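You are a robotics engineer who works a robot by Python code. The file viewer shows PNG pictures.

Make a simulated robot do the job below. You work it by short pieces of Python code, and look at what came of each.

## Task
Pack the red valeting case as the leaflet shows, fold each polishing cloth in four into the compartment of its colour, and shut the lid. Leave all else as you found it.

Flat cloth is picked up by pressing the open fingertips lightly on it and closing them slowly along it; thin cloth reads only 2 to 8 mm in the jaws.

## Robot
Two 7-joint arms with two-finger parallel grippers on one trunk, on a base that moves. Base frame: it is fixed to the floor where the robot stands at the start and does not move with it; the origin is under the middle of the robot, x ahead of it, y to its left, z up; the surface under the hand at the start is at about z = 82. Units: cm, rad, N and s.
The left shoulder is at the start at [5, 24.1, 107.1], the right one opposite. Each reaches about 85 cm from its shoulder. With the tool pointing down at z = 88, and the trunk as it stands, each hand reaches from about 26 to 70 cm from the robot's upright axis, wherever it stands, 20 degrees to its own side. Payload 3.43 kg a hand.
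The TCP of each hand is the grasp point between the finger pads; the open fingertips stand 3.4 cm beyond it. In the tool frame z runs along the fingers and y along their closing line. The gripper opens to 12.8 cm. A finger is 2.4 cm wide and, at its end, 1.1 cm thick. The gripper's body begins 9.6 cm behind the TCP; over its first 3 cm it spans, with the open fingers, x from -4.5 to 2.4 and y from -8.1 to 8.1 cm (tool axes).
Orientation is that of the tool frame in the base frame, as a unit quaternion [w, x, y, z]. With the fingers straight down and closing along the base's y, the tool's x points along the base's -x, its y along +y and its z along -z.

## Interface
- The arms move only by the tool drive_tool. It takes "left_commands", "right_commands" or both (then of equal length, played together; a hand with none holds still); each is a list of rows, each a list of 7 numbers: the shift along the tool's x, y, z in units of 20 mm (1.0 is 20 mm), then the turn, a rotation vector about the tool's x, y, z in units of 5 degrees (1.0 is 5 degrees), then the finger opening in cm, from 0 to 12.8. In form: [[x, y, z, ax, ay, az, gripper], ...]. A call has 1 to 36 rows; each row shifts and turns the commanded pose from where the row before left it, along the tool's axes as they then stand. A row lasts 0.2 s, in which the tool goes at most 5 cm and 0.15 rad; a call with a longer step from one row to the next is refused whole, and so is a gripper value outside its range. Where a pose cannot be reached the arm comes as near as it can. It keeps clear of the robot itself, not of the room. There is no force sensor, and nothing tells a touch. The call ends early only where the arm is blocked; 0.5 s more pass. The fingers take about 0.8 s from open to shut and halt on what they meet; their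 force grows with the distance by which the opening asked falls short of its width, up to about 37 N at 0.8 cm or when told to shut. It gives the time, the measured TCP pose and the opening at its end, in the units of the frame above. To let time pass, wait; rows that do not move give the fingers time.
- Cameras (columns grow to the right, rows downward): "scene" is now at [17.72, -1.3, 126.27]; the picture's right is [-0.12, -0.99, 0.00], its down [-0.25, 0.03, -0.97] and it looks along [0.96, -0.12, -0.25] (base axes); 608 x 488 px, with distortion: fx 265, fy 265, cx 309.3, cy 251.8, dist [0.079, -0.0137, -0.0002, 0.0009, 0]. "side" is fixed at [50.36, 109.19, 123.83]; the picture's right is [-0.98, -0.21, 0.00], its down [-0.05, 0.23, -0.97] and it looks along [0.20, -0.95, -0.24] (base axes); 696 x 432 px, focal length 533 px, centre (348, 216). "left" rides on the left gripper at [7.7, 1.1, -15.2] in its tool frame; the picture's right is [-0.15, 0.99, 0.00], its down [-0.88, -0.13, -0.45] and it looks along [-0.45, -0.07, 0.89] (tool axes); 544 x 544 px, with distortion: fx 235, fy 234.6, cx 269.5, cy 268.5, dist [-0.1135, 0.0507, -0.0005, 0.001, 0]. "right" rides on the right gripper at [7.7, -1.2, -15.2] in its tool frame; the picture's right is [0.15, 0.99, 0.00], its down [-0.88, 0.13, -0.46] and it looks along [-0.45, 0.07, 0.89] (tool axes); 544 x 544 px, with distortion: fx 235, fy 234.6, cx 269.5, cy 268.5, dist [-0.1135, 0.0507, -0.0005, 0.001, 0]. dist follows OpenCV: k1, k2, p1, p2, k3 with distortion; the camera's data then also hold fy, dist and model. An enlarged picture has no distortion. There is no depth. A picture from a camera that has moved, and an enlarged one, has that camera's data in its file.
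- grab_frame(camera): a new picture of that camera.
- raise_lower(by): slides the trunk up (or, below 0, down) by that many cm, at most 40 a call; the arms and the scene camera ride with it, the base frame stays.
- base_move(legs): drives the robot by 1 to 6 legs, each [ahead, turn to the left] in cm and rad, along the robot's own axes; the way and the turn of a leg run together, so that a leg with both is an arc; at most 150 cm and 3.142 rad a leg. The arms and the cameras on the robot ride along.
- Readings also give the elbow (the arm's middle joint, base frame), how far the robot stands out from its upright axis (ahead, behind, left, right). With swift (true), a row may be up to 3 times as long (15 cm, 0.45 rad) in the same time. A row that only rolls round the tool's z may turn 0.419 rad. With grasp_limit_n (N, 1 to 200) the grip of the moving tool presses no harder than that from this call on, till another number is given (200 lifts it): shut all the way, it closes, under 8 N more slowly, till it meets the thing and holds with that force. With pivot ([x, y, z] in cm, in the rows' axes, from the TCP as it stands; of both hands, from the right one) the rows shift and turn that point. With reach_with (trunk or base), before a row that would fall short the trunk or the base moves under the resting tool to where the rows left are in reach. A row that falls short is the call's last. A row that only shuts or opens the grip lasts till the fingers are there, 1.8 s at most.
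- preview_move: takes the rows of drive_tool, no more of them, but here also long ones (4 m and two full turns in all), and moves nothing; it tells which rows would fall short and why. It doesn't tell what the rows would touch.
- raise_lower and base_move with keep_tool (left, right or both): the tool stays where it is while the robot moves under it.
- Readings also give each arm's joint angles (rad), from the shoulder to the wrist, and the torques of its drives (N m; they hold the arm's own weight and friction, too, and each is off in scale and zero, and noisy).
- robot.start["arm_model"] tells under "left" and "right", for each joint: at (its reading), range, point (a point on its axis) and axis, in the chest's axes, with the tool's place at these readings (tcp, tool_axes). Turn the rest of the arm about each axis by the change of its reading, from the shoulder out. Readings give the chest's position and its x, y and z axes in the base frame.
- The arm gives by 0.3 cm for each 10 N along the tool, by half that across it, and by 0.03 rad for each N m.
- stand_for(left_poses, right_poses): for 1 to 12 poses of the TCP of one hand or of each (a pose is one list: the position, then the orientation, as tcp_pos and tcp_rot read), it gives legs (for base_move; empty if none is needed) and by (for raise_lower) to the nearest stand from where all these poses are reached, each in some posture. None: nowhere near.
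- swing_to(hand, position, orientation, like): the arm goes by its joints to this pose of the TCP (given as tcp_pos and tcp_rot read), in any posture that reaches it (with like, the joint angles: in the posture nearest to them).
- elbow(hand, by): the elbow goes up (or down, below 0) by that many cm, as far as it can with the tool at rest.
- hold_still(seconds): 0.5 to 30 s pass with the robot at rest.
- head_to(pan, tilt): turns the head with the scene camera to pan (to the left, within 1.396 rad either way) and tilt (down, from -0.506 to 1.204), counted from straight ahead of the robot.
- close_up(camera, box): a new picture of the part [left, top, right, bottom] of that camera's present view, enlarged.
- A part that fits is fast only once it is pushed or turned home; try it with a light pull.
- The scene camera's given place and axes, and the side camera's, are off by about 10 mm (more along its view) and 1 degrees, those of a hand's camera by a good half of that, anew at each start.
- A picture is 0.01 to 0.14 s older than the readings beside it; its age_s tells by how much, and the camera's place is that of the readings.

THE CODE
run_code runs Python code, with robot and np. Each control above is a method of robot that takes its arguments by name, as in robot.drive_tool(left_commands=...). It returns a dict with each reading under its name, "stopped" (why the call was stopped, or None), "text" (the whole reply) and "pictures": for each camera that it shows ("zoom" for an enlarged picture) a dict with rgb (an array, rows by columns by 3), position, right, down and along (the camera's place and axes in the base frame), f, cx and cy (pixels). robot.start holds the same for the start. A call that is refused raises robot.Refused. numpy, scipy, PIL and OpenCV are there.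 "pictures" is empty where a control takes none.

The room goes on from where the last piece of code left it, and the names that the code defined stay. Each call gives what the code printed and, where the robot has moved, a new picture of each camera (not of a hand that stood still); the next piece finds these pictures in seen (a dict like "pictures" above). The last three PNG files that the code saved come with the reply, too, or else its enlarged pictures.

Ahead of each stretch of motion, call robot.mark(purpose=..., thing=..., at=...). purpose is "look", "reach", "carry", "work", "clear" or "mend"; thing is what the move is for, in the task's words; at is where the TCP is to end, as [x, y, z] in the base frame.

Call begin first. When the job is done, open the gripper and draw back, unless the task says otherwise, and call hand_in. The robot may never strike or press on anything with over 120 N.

Request:
begin()

```text
The code runs in /workdir/runs/start0.
time_s: 0.0
left_tcp_pos: [35.67, 11.09, 127.38]
left_tcp_rot: [0.001, 0.0, 1.0, -0.001]
left_width: 12.78
left_joint angles: [2.868, 0.141, -2.292, 1.028, -0.328, 2.011, -2.466]
left_joint torques: [10.41, 1.19, 1.76, -6.83, -0.05, 0.0, 0.0]
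left_elbow: [14.57, 27.02, 136.52]
right_tcp_pos: [44.74, -24.15, 100.03]
right_tcp_rot: [0.001, 0.0, 1.0, 0.0]
right_width: 12.83
right_joint angles: [1.7, 0.81, -1.211, 1.714, -1.405, 2.004, -2.183]
right_joint torques: [11.61, -1.84, 5.5, -1.51, -0.06, -0.03, -0.11]
right_elbow: [27.35, -45.13, 110.64]
trunk travel left (down, up): [-24.2, 15.9]
robot x, y, heading: [0.2, -0.02, 0.0]
stands out: [49.4, 28.0, 34.4, 52.3]
chest position: [0.04, 0.02, 107.19]
chest axes: [[1.0, 0.0, 0.0], [0.0, 1.0, 0.0], [0.0, 0.0, 1.0]]
head pan, tilt: [-0.12, 0.253]
at 0 s; pictures: scene, right, left, side
```

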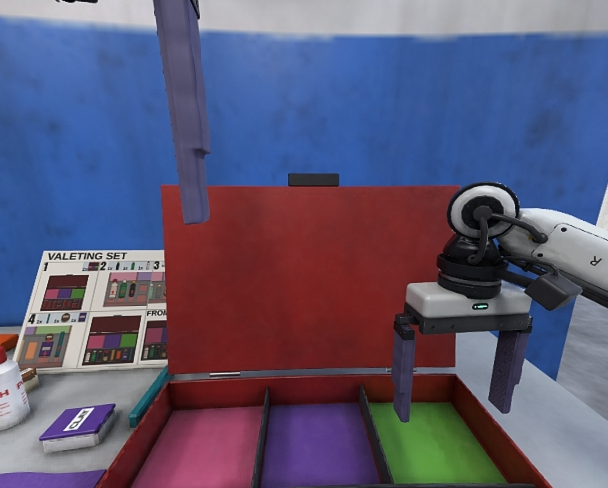

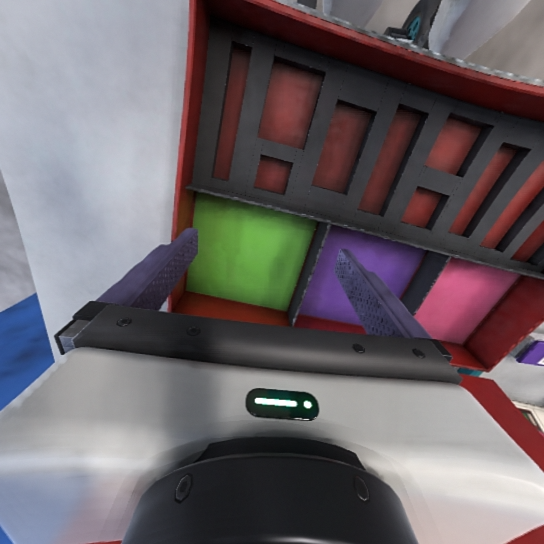

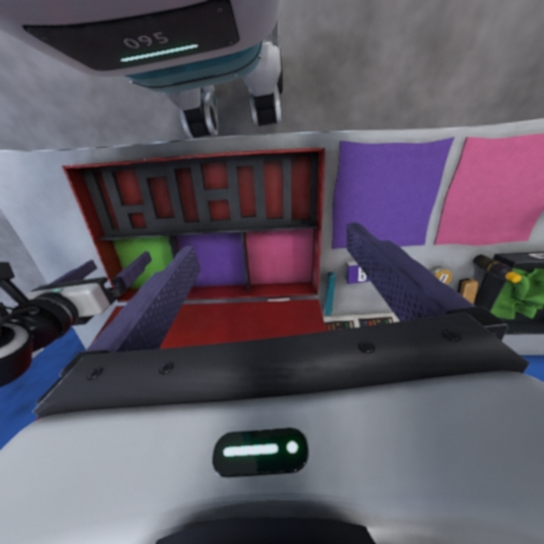

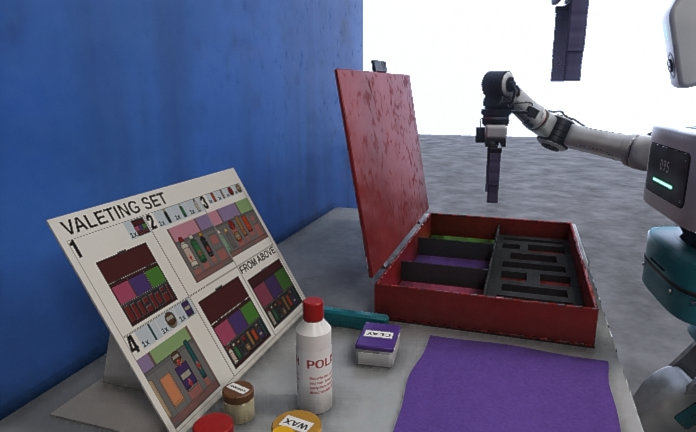

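```python
import json
from PIL import Image
print(robot.start.keys())
print(robot.start['arm_model'])
for k,p in robot.start['pictures'].items():
    print(k,{a:b for a,b in p.items() if a!='rgb'})
r=robot.close_up(camera='side',box=[40,160,310,432])
print(r['text'])
```

```text
dict_keys(['stopped', 'text', 'time_s', 'left_tcp_pos', 'left_tcp_rot', 'left_width', 'left_joint angles', 'left_joint torques', 'left_elbow', 'right_tcp_pos', 'right_tcp_rot', 'right_width', 'right_joint angles', 'right_joint torques', 'right_elbow', 'trunk travel left (down, up)', 'robot x, y, heading', 'stands out', 'chest position', 'chest axes', 'head pan, tilt', 'pictures', 'arm_model'])
{'left': {'at': [2.8681, 0.1405, -2.29127, 1.02835, -0.32847, 2.00992, -2.4665], 'range': [[-1.15192, 2.96706], [-0.40143, 2.56563], [-2.56563, 2.56563], [0.03491, 2.51327], [-2.86234, 2.86234], [-2.00713, 2.00713], [-3.00197, 3.00197]], 'point': [[5.0, 17.68, 0.0], [5.0, 24.12, 0.0], [7.49, 25.42, 8.87], [14.62, 26.97, 29.4], [21.17, 22.55, 35.21], [35.58, 11.03, 43.9], [35.59, 11.02, 38.4]], 'axis': [[0.0, -1.0, 0.0], [-0.9628, 0.0, 0.27], [-0.2674, -0.1401, -0.9534], [0.6986, 0.6533, -0.2919], [-0.7065, 0.5649, -0.4264], [0.6246, 0.781, -0.0001], [-0.001, 0.0009, 1.0]], 'slides': [False, False, False, False, False, False, False], 'tcp': [35.61, 11.01, 20.3], 'tool_axes': [[-1.0, -0.0005, -0.001], [-0.0005, 1.0, -0.0009], [0.001, -0.0009, -1.0]]}, 'right': {'at': [1.70013, 0.81001, -1.21143, 1.71409, -1.40447, 2.00294, -2.18323], 'range': [[-1.15192, 2.96706], [-0.40143, 2.56563], [-2.56563, 2.56563], [0.03491, 2.51327], [-2.86234, 2.86234], [-2.00713, 2.00713], [-3.00197, 3.00197]], 'point': [[5.0, -17.67, 0.0], [5.0, -24.11, 0.0], [11.36, -30.85, 0.83], [27.45, -45.28, 3.63], [34.0, -39.4, 7.95], [44.67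, -24.26, 16.5], [44.67, -24.26, 11.0]], 'axis': [[0.0, -1.0, 0.0], [0.1289, 0.0, -0.9917], [0.6837, -0.7243, 0.0889], [-0.3733, -0.2425, 0.8955], [0.523, 0.7423, 0.419], [-0.8175, 0.5759, 0.0001], [0.0, 0.0003, -1.0]], 'slides': [False, False, False, False, False, False, False], 'tcp': [44.67, -24.25, -7.1], 'tool_axes': [[-1.0, 0.0012, 0.0], [0.0012, 1.0, 0.0003], [0.0, 0.0003, -1.0]]}}
scene {'position': array([ 17.72,  -1.3 , 126.27]), 'right': array([-0.1207, -0.9927,  0.    ]), 'down': array([-0.2481,  0.0302, -0.9683]), 'along': array([ 0.9612, -0.1169, -0.25  ]), 'f': 265.0, 'cx': 309.3, 'cy': 251.8, 'fy': 265.0, 'dist': array([ 0.079 , -0.0137, -0.0002,  0.0009,  0.    ]), 'model': 'radial', 'age_s': 0.041}
right {'position': array([ 36.82, -25.55, 115.32]), 'right': array([-1.447e-01,  9.895e-01, -3.000e-04]), 'down': array([0.8802, 0.1288, 0.4569]), 'along': array([ 0.4521,  0.0658, -0.8895]), 'f': 235.0, 'cx': 269.5, 'cy': 268.5, 'fy': 234.6, 'dist': array([-0.1135,  0.0507, -0.0005,  0.001 ,  0.    ]), 'model': 'radial', 'age_s': 0.044}
left {'position': array([ 27.89,  12.22, 142.62]), 'right': array([ 1.442e-01,  9.895e-01, -6.000e-04]), 'down': array([ 0.8809, -0.1281,  0.4558]), 'along': array([ 0.4509, -0.0663, -0.8901]), 'f': 235.0, 'cx': 269.5, 'cy': 268.5, 'fy': 234.6, 'dist': array([-0.1135,  0.0507, -0.0005,  0.001 ,  0.    ]), 'model': 'radial', 'age_s': 0.03}
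side {'position': array([ 50.36, 109.19, 123.83]), 'right': array([-0.9776, -0.2107,  0.    ]), 'down': array([-0.0498,  0.2311, -0.9717]), 'along': array([ 0.2047, -0.9498, -0.2364]), 'f': 532.9, 'cx': 348.0, 'cy': 216.0, 'age_s': 0.049}
1.59 times; it has an f, cx and cy of its own
at 0 s; pictures: 002_zoom.png
```

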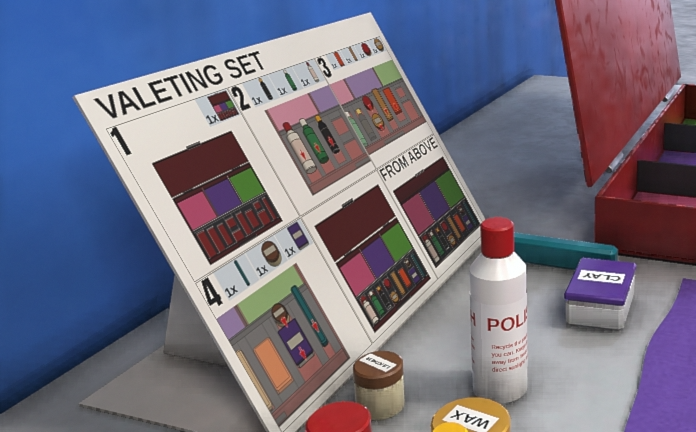

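```python
robot.mark(purpose='look',thing='leaflet and items on the table',at=[35.67,11.09,127.38])
r=robot.head_to(pan=0.75,tilt=0.6)
print(r['text'])
```

```text
time_s: 1.6
left_tcp_pos: [35.67, 11.09, 127.38]
left_tcp_rot: [0.001, 0.0, 1.0, -0.001]
left_width: 12.78
left_joint angles: [2.868, 0.141, -2.292, 1.028, -0.328, 2.011, -2.466]
left_joint torques: [10.38, 1.18, 1.98, -6.87, -0.03, 0.0, 0.03]
left_elbow: [14.57, 27.02, 136.52]
right_tcp_pos: [44.74, -24.15, 100.03]
right_tcp_rot: [0.001, 0.0, 1.0, 0.0]
right_width: 12.83
right_joint angles: [1.7, 0.81, -1.211, 1.714, -1.405, 2.004, -2.183]
right_joint torques: [11.64, -1.64, 5.53, -1.22, -0.05, -0.06, -0.1]
right_elbow: [27.35, -45.13, 110.64]
trunk travel left (down, up): [-24.2, 15.9]
robot x, y, heading: [0.2, -0.02, 0.0]
stands out: [49.4, 28.0, 34.4, 52.3]
chest position: [0.04, 0.02, 107.19]
chest axes: [[1.0, 0.0, 0.0], [0.0, 1.0, 0.0], [0.0, 0.0, 1.0]]
head pan, tilt: [0.749, 0.6]
at 2 s; pictures: scene, side
```

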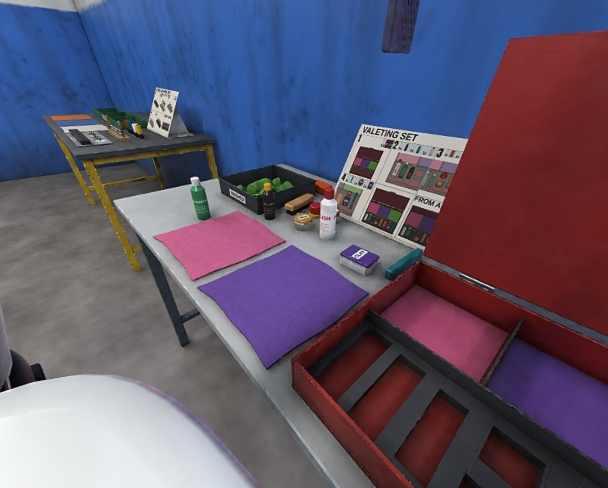

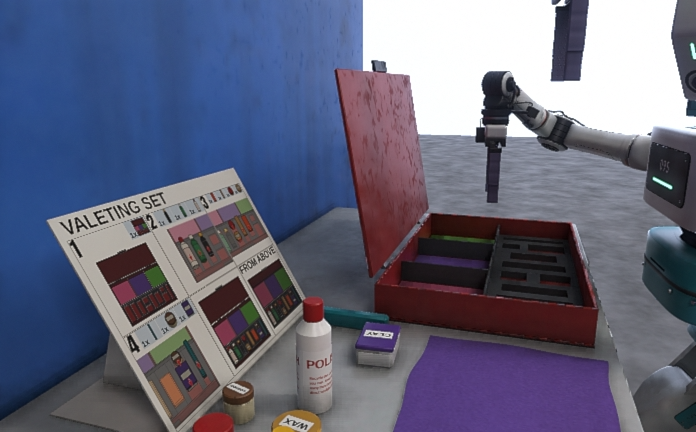

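```python
def zoom(cam,box,name=None):
    r=robot.close_up(camera=cam,box=box)
    p=r['pictures']['zoom']
    if name: Image.fromarray(p['rgb']).save(name)
    return p
z1=zoom('scene',[325,115,475,255],'a.png')
z2=zoom('scene',[180,150,350,260],'b.png')
z3=zoom('scene',[280,170,430,290],'c.png')
```

```text
at 2 s; pictures: a.png, b.png, c.png
```

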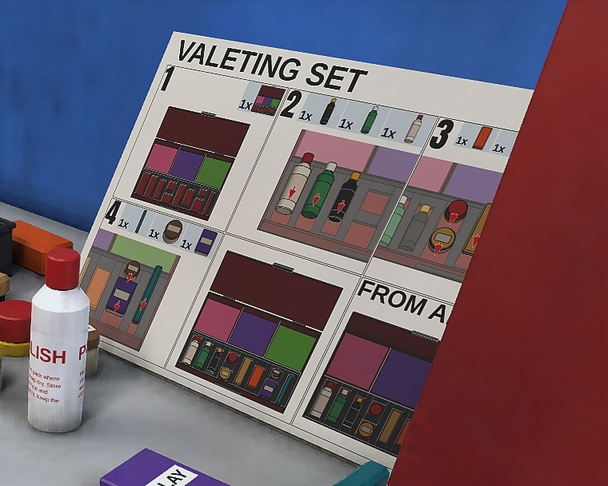

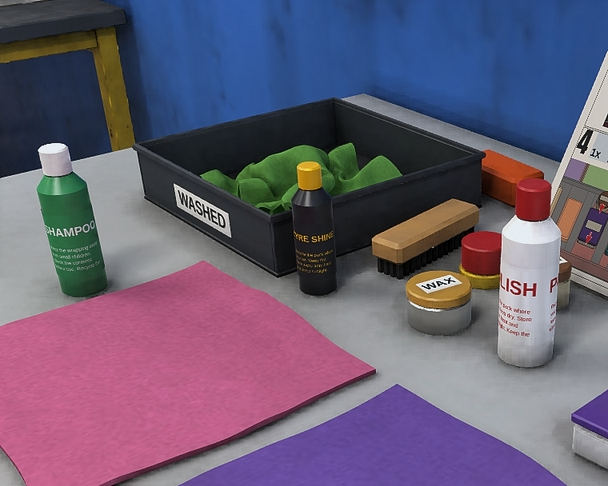

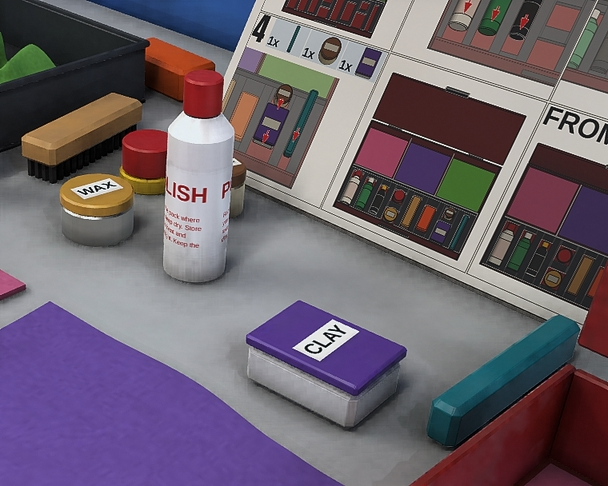

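```python
z1=zoom('side',[140,165,280,290],'a.png')
z2=zoom('side',[115,290,235,410],'b.png')
z3=zoom('side',[190,240,310,375],'c.png')
```

```text
at 2 s; pictures: a.png, b.png, c.png
```

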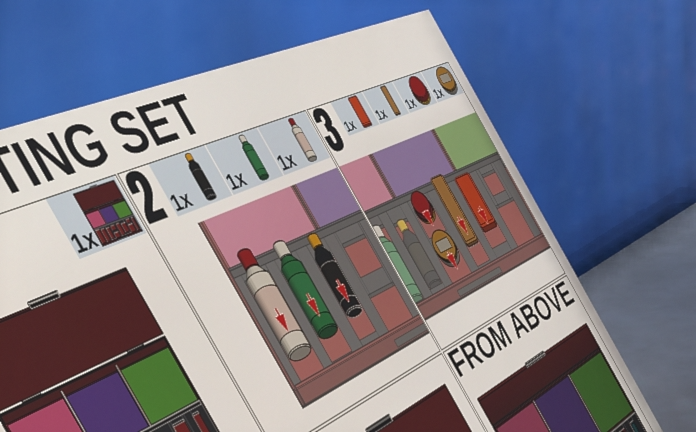

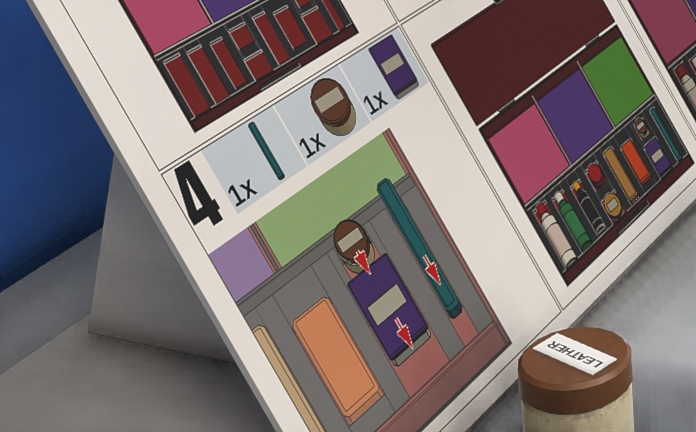

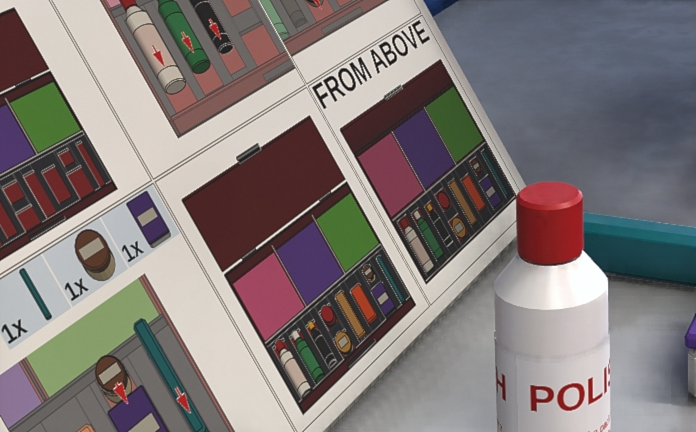

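```python
z1=zoom('scene',[385,135,465,200],'a.png')
z2=zoom('scene',[330,165,405,230],'b.png')
z3=zoom('scene',[365,185,445,250],'c.png')
```

```text
at 2 s; pictures: a.png, b.png, c.png
```

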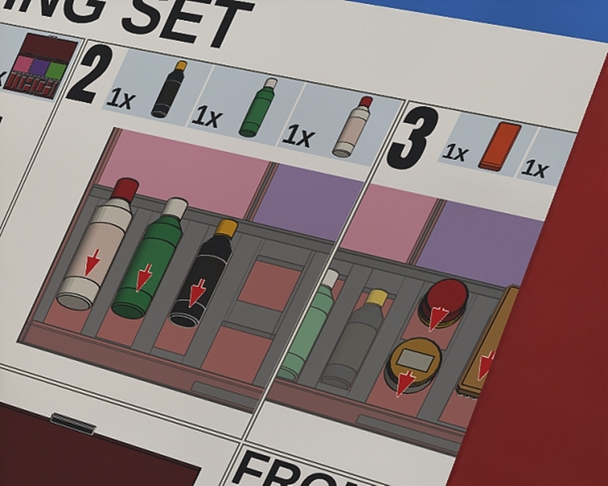

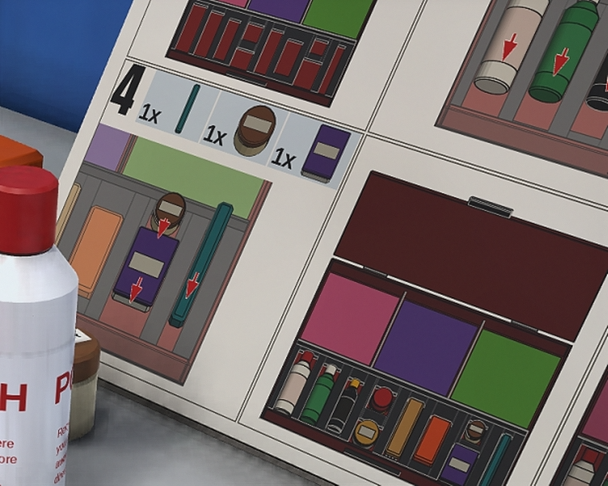

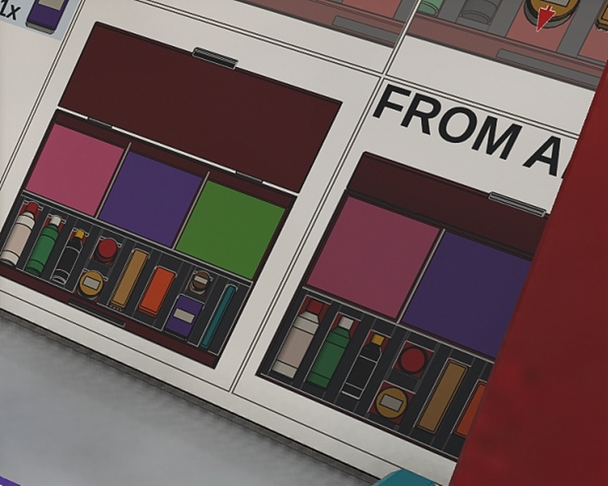

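```python
import cv2
from scipy.spatial.transform import Rotation as Rot
def camK(p):
    return np.array([[p['f'],0,p['cx']],[0,p.get('fy',p['f']),p['cy']],[0,0,1.]])
def camR(p):
    return np.array([p['right'],p['down'],p['along']],float)
def dist(p):
    d=p.get('dist',None)
    return np.zeros(5) if d is None else np.array(d,float)
def ray(p,uv):
    n=cv2.undistortPointsIter(np.array([[uv]],float),camK(p),dist(p),None,None,(cv2.TERM_CRITERIA_COUNT|cv2.TERM_CRITERIA_EPS,100,1e-9))[0,0]
    d=camR(p).T@np.array([n[0],n[1],1.])
    return np.array(p['position'],float),d/np.linalg.norm(d)
def onz(p,uv,z):
    o,d=ray(p,uv); return o+d*(z-o[2])/d[2]
def proj(p,X):
    X=np.atleast_2d(np.array(X,float))
    Xc=(X-p['position'])@camR(p).T
    return cv2.projectPoints(Xc,np.zeros(3),np.zeros(3),camK(p),dist(p))[0][:,0]
def tri(*obs):
    A=np.zeros((3,3));b=np.zeros(3);rs=[]
    for p,uv in obs:
        o,d=ray(p,uv);M=np.eye(3)-np.outer(d,d);A+=M;b+=M@o;rs.append((o,M))
    X=np.linalg.solve(A,b)
    return X,[round(float(np.linalg.norm(M@(X-o))),2) for o,M in rs]
def ortho(p,xr,yr,z,s=10,name=None,grid=5):
    # top view: up=+x, left=+y
    xs=np.arange(xr[1],xr[0],-1/s);ys=np.arange(yr[1],yr[0],-1/s)
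    X,Y=np.meshgrid(xs,ys,indexing='ij')
    P=np.stack([X,Y,np.full_like(X,z)],-1).reshape(-1,3)
    Xc=(P-p['position'])@camR(p).T
    x=Xc[:,0]/Xc[:,2];y=Xc[:,1]/Xc[:,2];r2=x*x+y*y;d=dist(p)
    k=1+d[0]*r2+d[1]*r2**2+d[4]*r2**3
    xd=x*k+2*d[2]*x*y+d[3]*(r2+2*x*x);yd=y*k+d[2]*(r2+2*y*y)+2*d[3]*x*y
    K=camK(p);u=K[0,0]*xd+K[0,2];v=K[1,1]*yd+K[1,2]
    bad=(Xc[:,2]<=0)|(r2>3.2);u[bad]=-10;v[bad]=-10
    im=cv2.remap(p['rgb'],u.reshape(X.shape).astype(np.float32),v.reshape(X.shape).astype(np.float32),cv2.INTER_CUBIC)
    im=np.ascontiguousarray(im)
    if grid:
        ov=im.copy()
        for gx in np.arange(np.ceil(xr[0]/grid)*grid,xr[1],grid):
            r=int(round((xr[1]-gx)*s));cv2.line(ov,(0,r),(im.shape[1],r),(255,255,0),1)
        for gy in np.arange(np.ceil(yr[0]/grid)*grid,yr[1],grid):
            c=int(round((yr[1]-gy)*s));cv2.line(ov,(c,0),(c,im.shape[0]),(255,255,0),1)
        im=cv2.addWeighted(ov,0.3,im,0.7,0)
        for gx in np.arange(np.ceil(xr[0]/grid)*grid,xr[1],grid):
            r=int(round((xr[1]-gx)*s));cv2.putText(im,'%g'%gx,(2,r-2),0,0.4,(255,255,0),1)
        for gy in np.arange(np.ceil(yr[0]/grid)*grid,yr[1],grid):
            c=int(round((yr[1]-gy)*s));cv2.putText(im,'%g'%gy,(c+2,12),0,0.4,(255,255,0),1)
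    if name: Image.fromarray(im).save(name)
    return im
np.set_printoptions(precision=2,suppress=True)
P0=robot.start['pictures']
S1=seen['scene'] if 'scene' in seen else None
print(S1 and {a:b for a,b in S1.items() if a!='rgb'})
zl1=zoom('left',[50,90,350,390],'a.png')
zl2=zoom('left',[300,110,544,354],'b.png')
zr1=zoom('right',[170,0,544,374],'c.png')
```

```text
{'position': array([ 14.38,   6.87, 122.6 ]), 'right': array([ 0.68, -0.73,  0.  ]), 'down': array([-0.41, -0.38, -0.83]), 'along': array([ 0.6 ,  0.56, -0.56]), 'f': 265.0, 'cx': 309.3, 'cy': 251.8, 'fy': 265.0, 'dist': array([ 0.08, -0.01, -0.  ,  0.  ,  0.  ]), 'model': 'radial', 'age_s': 0.024}
at 2 s; pictures: a.png, b.png, c.png
```

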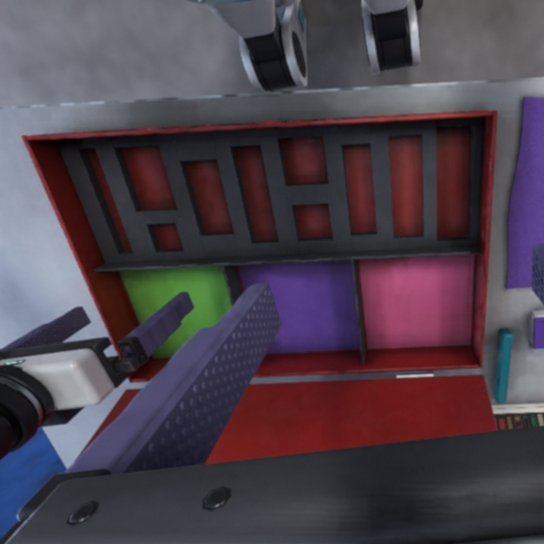

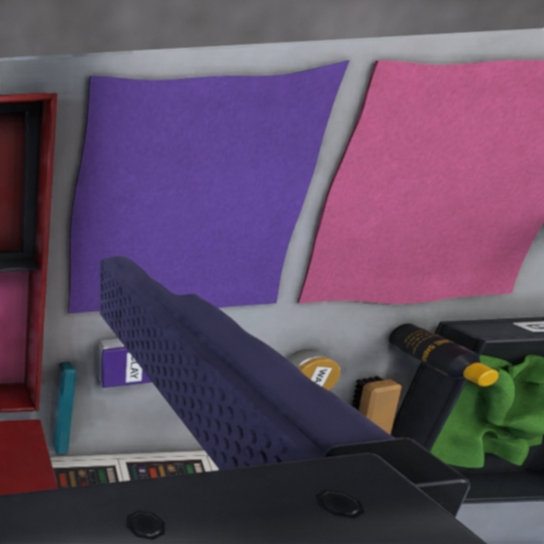

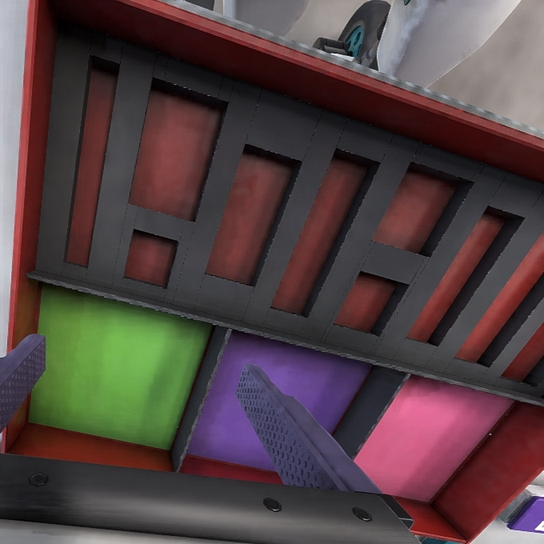

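```python
ortho(P0['left'],(10,90),(-45,110),82,s=8,name='a.png')
ortho(S1,(10,100),(-10,125),82,s=8,name='b.png')
ortho(P0['side'],(10,100),(-45,80),82,s=8,name='c.png');
```

```text
at 2 s; pictures: a.png, b.png, c.png
```

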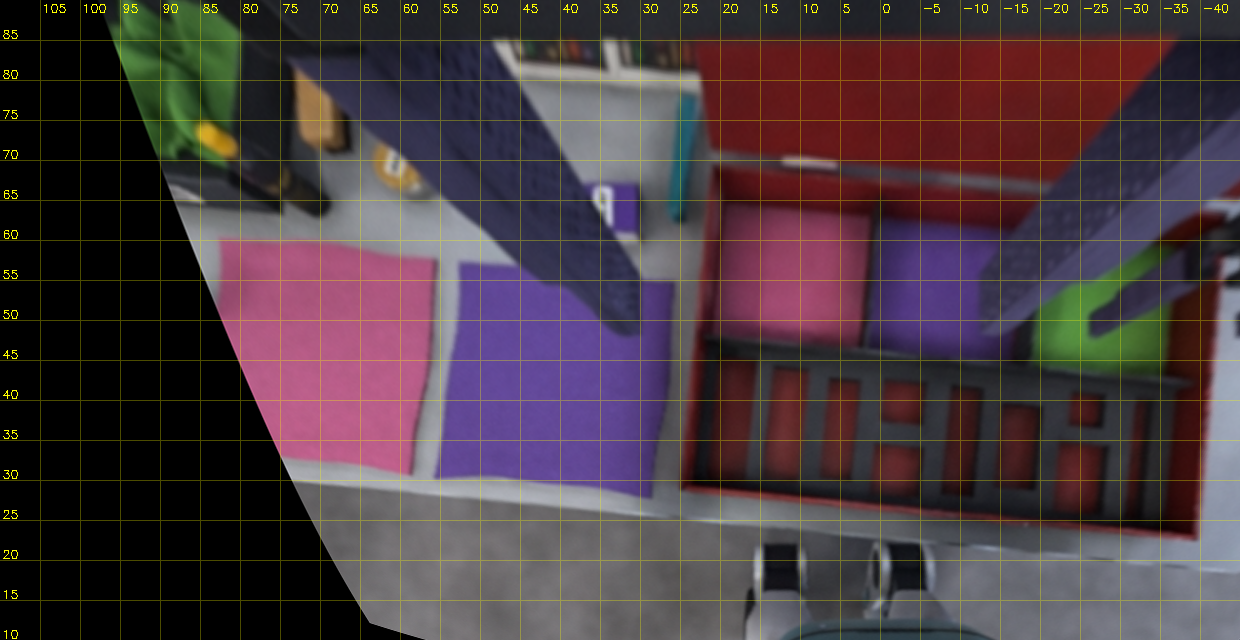

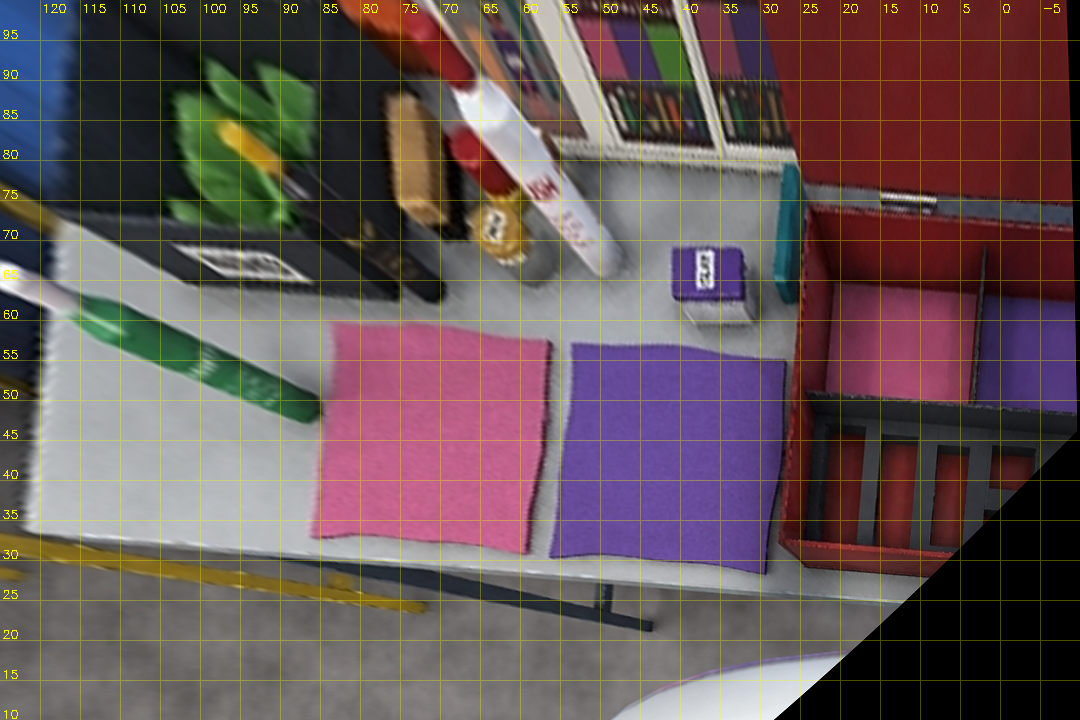

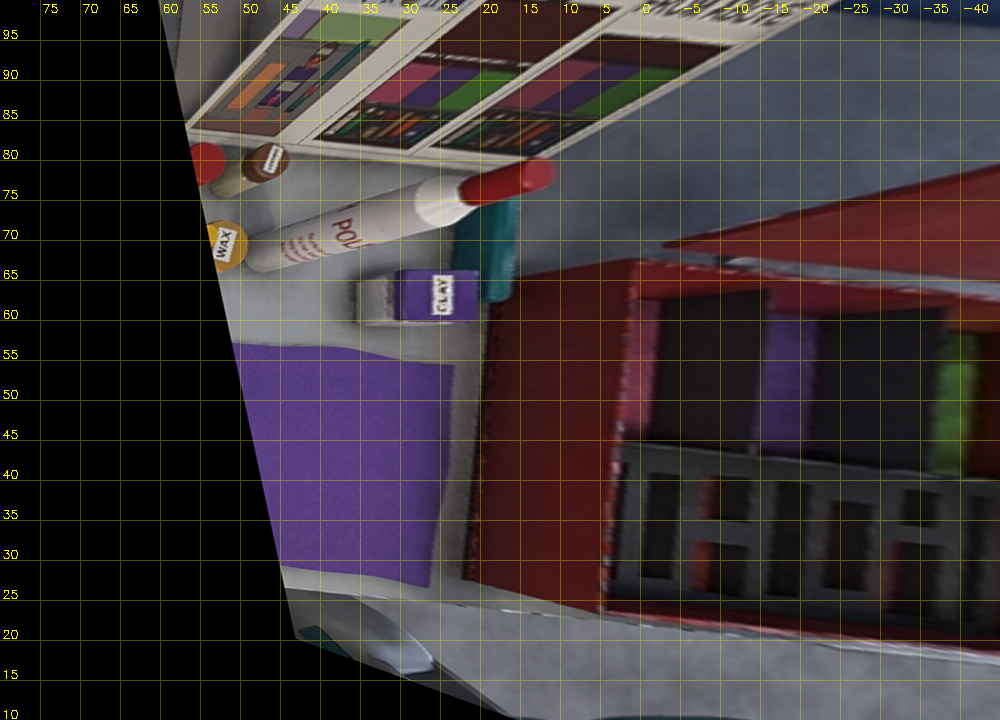

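```python
zs1=zoom('side',[560,0,696,216],'a.png')
zs2=zoom('side',[560,216,696,432],'b.png')
zs3=zoom('side',[360,190,610,360],'c.png')
for uv in [(647,170),(643,260),(665,30),(640,390)]:
    o,d=ray(P0['side'],uv); print(uv,o+d*(0-o[1])/d[1])
```

```text
(647, 170) [ 16.29   0.   108.52]
(643, 260) [14.85  0.   90.82]
(665, 30) [ 16.4    0.   133.54]
(640, 390) [12.05  0.   62.75]
at 2 s; pictures: a.png, b.png, c.png
```

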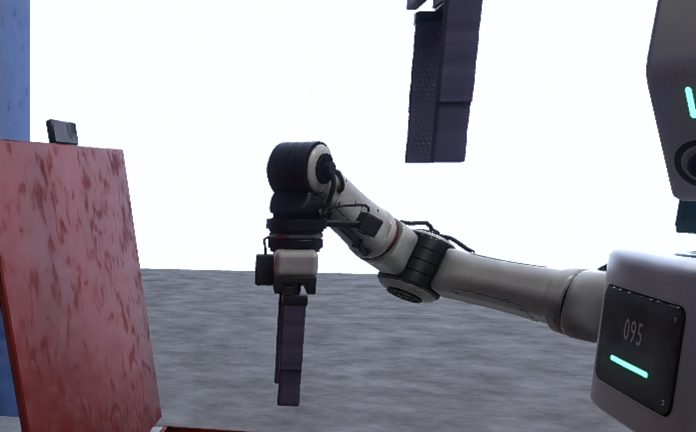

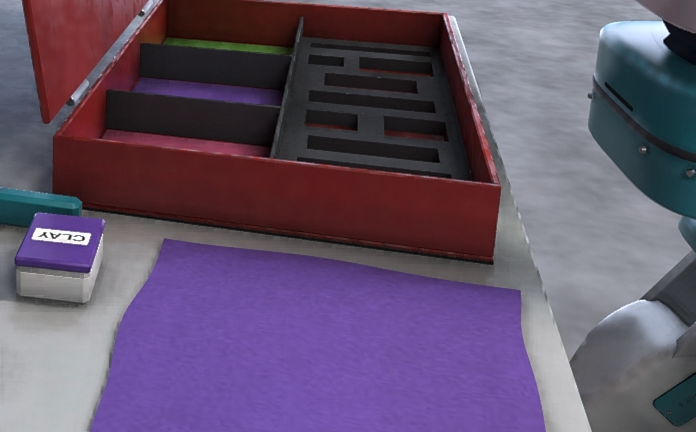

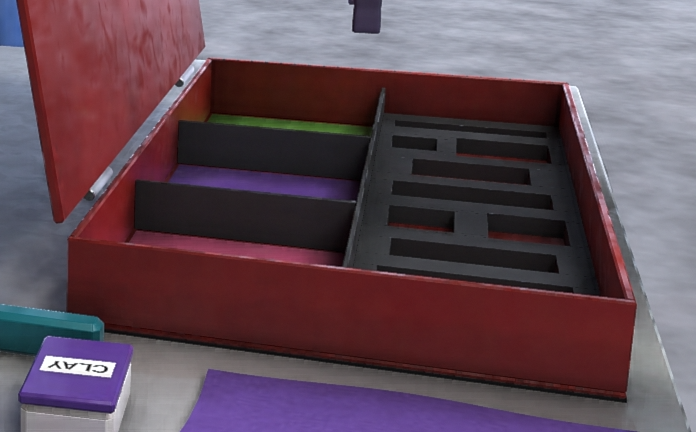

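```python
import time, os, pickle
t=time.time()
r=robot.close_up(camera='left',box=[100,100,236,236]);print(time.time()-t,r['text'])
print({a:b for a,b in r['pictures']['zoom'].items() if a!='rgb'}, r.keys())
r=robot.close_up(camera='left',box=[0,0,136,136]);print(time.time()-t,r['text'])
print({a:b for a,b in r['pictures']['zoom'].items() if a!='rgb'})
r=robot.grab_frame(camera='left');print(r['text'],r.keys())
print([m for m in dir(robot) if not m.startswith('_')], os.cpu_count())
Image.fromarray(r['pictures']['left']['rgb'][:8,:8]).save('a.png')
```

```text
1.2169287204742432 3.68 times; it has an f, cx and cy of its own
{'position': array([ 27.89,  12.22, 142.62]), 'right': array([ 0.14,  0.99, -0.  ]), 'down': array([ 0.88, -0.13,  0.46]), 'along': array([ 0.45, -0.07, -0.89]), 'f': 865.5, 'cx': 668.0, 'cy': 664.0, 'age_s': 0.045} dict_keys(['stopped', 'text', '3.68 times; it has an f, cx and cy of its own', 'pictures'])
1.879758596420288 3.83 times; it has an f, cx and cy of its own
{'position': array([ 27.89,  12.22, 142.62]), 'right': array([ 0.14,  0.99, -0.  ]), 'down': array([ 0.88, -0.13,  0.46]), 'along': array([ 0.45, -0.07, -0.89]), 'f': 899.0, 'cx': 1078.4, 'cy': 1072.9, 'age_s': 0.045}
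taken dict_keys(['stopped', 'text', 'taken', 'pictures'])
['Refused', 'start'] 2
at 2 s; pictures: a.png
```

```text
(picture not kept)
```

```python
SIZE={'scene':(608,488),'side':(696,432),'left':(544,544),'right':(544,544)}
STATE={k:v for k,v in robot.start.items() if k not in('pictures','arm_model','text')}
STATE['head pan, tilt']=[0.749,0.6]
def upd(r):
    for k,v in r.items():
        if k not in('pictures','text'): STATE[k]=v
    return r
def mosaic(cam,box=None,nx=2,ny=2):
    W,H=SIZE[cam]
    if box is None: box=[0,0,W,H]
    l,t,rr,b=box; tw=(rr-l)/nx; th=(b-t)/ny; tiles=[]
    for i in range(nx):
        for j in range(ny):
            m=0.06*max(tw,th) if nx*ny>1 else 0
            bx=[max(0,l+i*tw-m),max(0,t+j*th-m),min(W,l+(i+1)*tw+m),min(H,t+(j+1)*th+m)]
            tiles.append(robot.close_up(camera=cam,box=[int(round(x)) for x in bx])['pictures']['zoom'])
    f=float(np.median([q['f'] for q in tiles]))
    x0=min(-q['cx']/q['f'] for q in tiles);x1=max((q['rgb'].shape[1]-q['cx'])/q['f'] for q in tiles)
    y0=min(-q['cy']/q['f'] for q in tiles);y1=max((q['rgb'].shape[0]-q['cy'])/q['f'] for q in tiles)
    Wm=int((x1-x0)*f);Hm=int((y1-y0)*f);cx=-x0*f;cy=-y0*f
    acc=np.zeros((Hm,Wm,3),np.float32);ws=np.zeros((Hm,Wm),np.float32)
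    for q in tiles:
        s=f/q['f'];M=np.array([[s,0,cx-s*q['cx']],[0,s,cy-s*q['cy']]])
        h,w=q['rgb'].shape[:2]
        wy=np.minimum(np.arange(h)+1,h-np.arange(h));wx=np.minimum(np.arange(w)+1,w-np.arange(w))
        wt=(np.minimum.outer(wy,wx).astype(np.float32))**2
        wi=cv2.warpAffine(wt,M,(Wm,Hm));acc+=cv2.warpAffine(q['rgb'].astype(np.float32),M,(Wm,Hm),flags=cv2.INTER_CUBIC,borderMode=cv2.BORDER_REPLICATE)*wi[...,None];ws+=wi
    im=np.clip(acc/np.maximum(ws,1e-6)[...,None],0,255).astype(np.uint8)
    p={k:np.array(tiles[0][k],float) for k in('position','right','down','along')}
    p.update(rgb=im,f=f,cx=cx,cy=cy,cam=cam,state=dict(STATE))
    return p
def save(p,name,box=None,scale=1,pts=None,ticks=True):
    im=p['rgb'] if isinstance(p,dict) else p
    if box is None: box=[0,0,im.shape[1],im.shape[0]]
    l,t,r,b=[int(x) for x in box];l=max(l,0);t=max(t,0)
    c=np.ascontiguousarray(im[t:b,l:r])
    if scale!=1: c=cv2.resize(c,None,fx=scale,fy=scale,interpolation=cv2.INTER_CUBIC if scale>1 else cv2.INTER_AREA)
    else: c=c.copy()
    if pts is not None:
        for u,v in np.atleast_2d(pts):
            if abs(u)<1e5 and abs(v)<1e5: cv2.drawMarker(c,(int(round((u-l+.5)*scale-.5)),int(round((v-t+.5)*scale-.5))),(0,255,255),cv2.MARKER_CROSS,7,1)
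    Image.fromarray(c).save(name)
V={}
V['L0']=mosaic('left',[30,110,544,350],4,2)
V['R0']=mosaic('right',[150,0,544,380],3,3)
V['D0']=mosaic('side',None,4,3)
V['S1']=mosaic('scene',[100,20,608,488],4,4)
for k,p in V.items(): print(k,p['rgb'].shape,p['f'],p['cx'],p['cy'])
save(V['R0'],'a.png');save(V['L0'],'b.png',[0,0,1300,1000]);save(V['S1'],'c.png',scale=0.6)
```

```text
L0 (1022, 1977, 3) 838.55 945.102045256745 656.2429413955798
R0 (1465, 1492, 3) 820.5 476.39985263416435 1012.970446989287
D0 (1211, 1952, 3) 1494.8 976.2000000000002 605.9
S1 (1738, 1995, 3) 1017.0 852.6259735005561 874.869045341496
at 2 s; pictures: a.png, b.png, c.png
```

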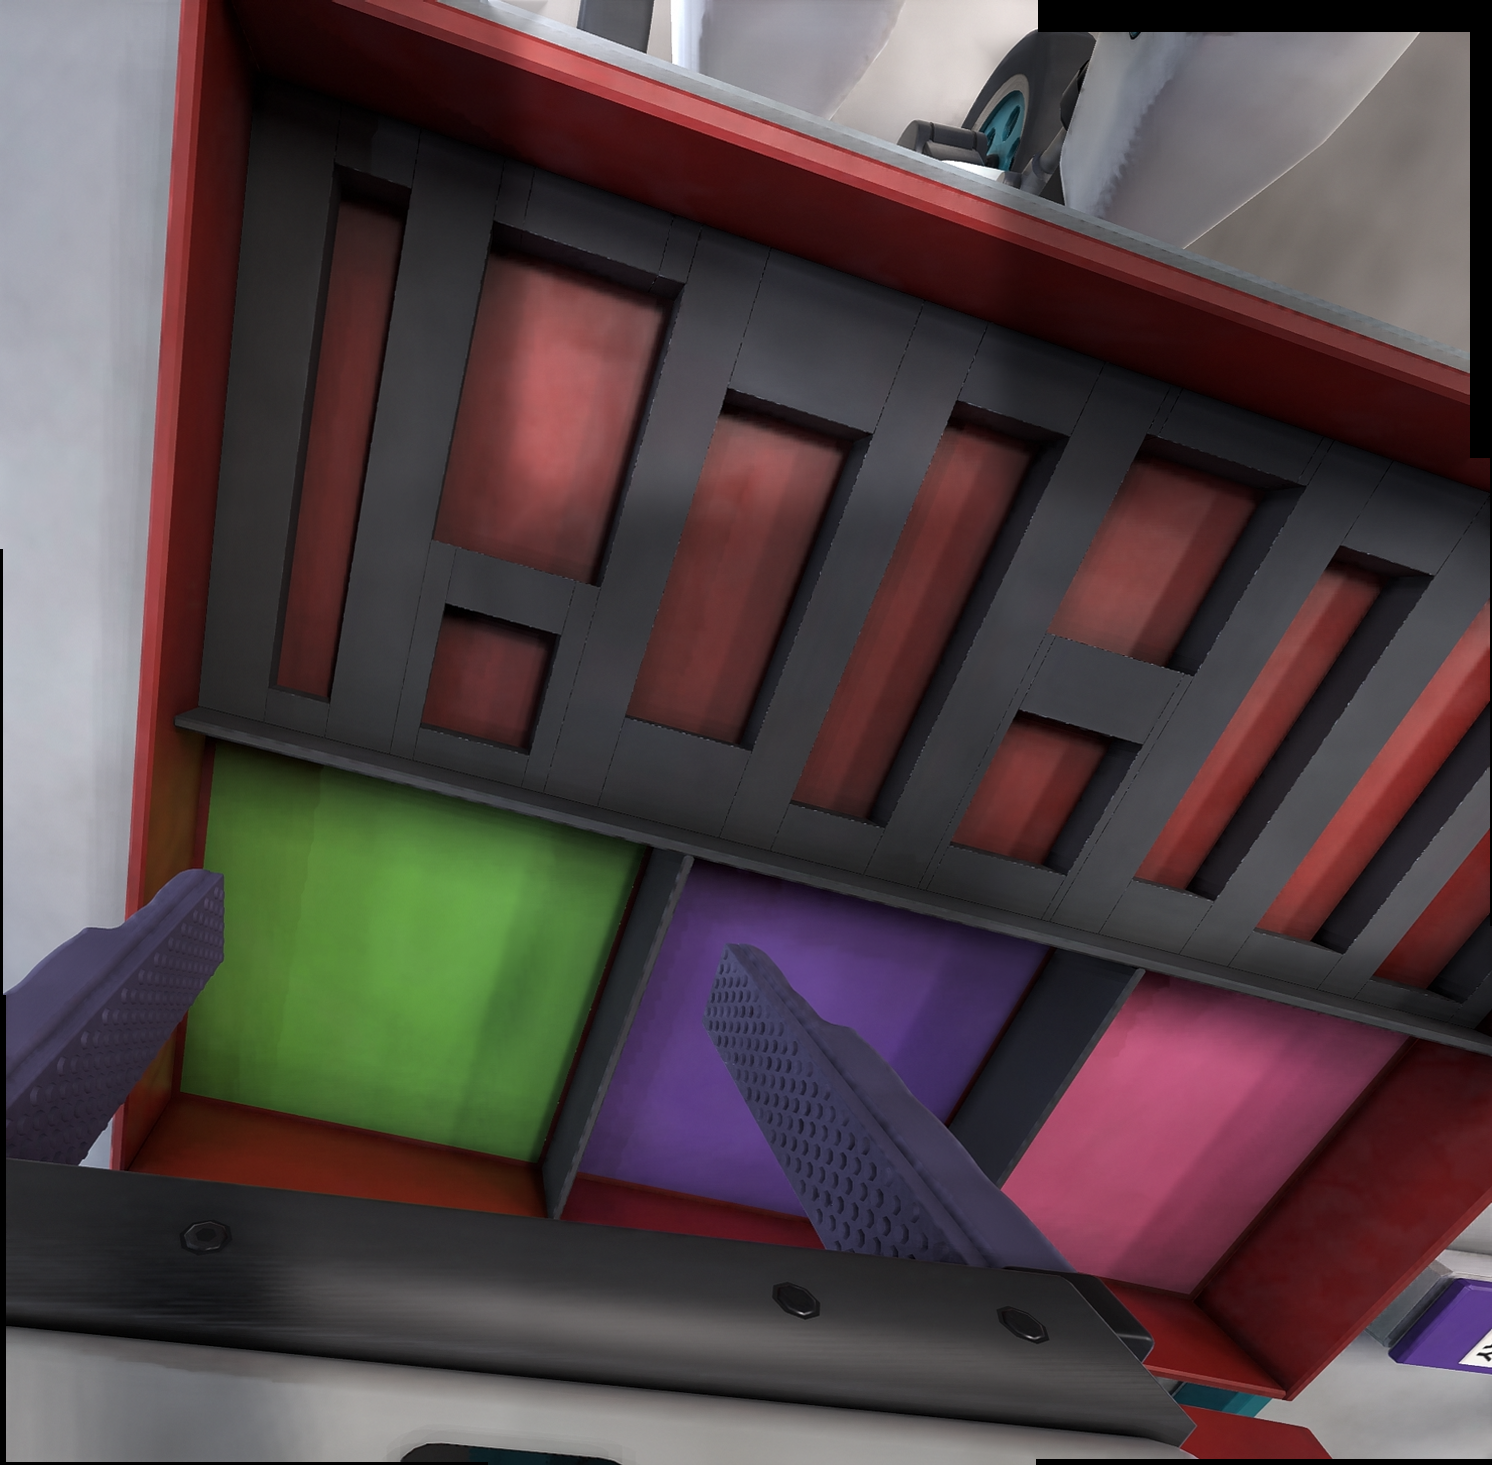

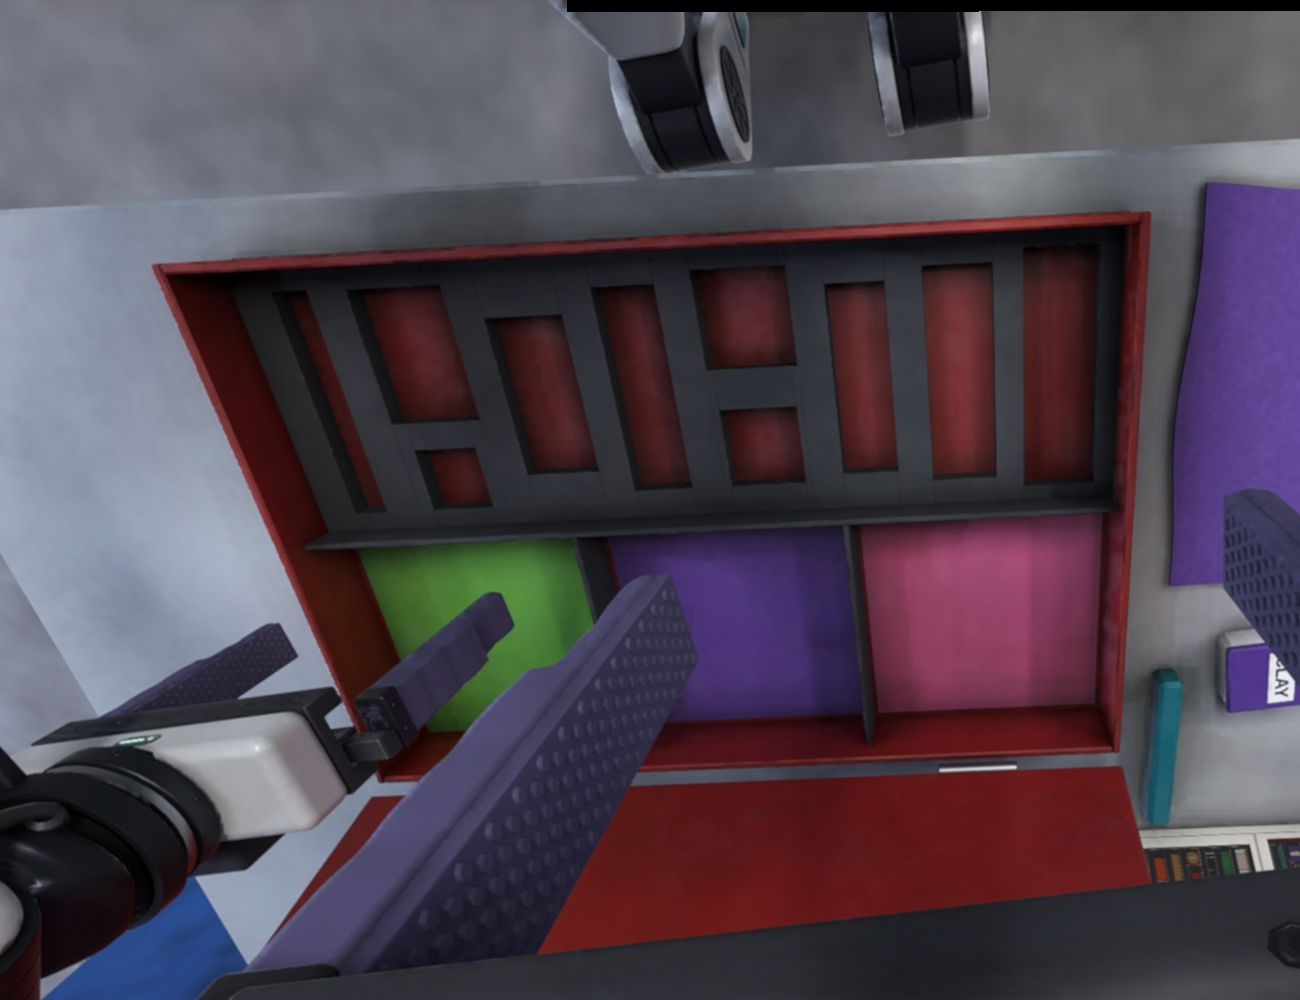

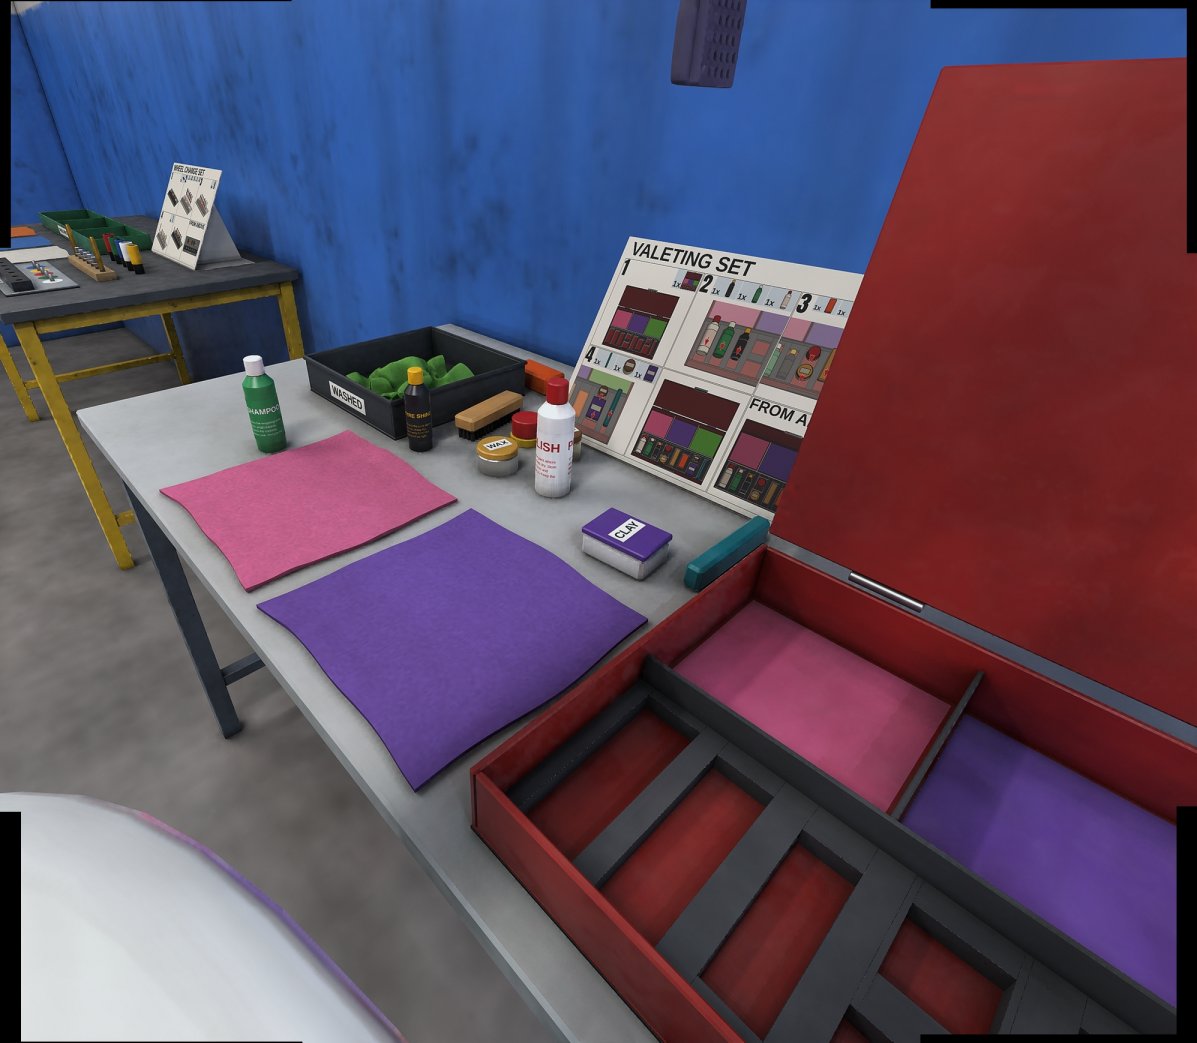

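```python
save(V['D0'],'a.png',[900,0,1952,1211])
save(V['S1'],'b.png',[750,850,1995,1738])
save(V['L0'],'c.png',[1100,0,1977,1022])
```

```text
at 2 s; pictures: a.png, b.png, c.png
```

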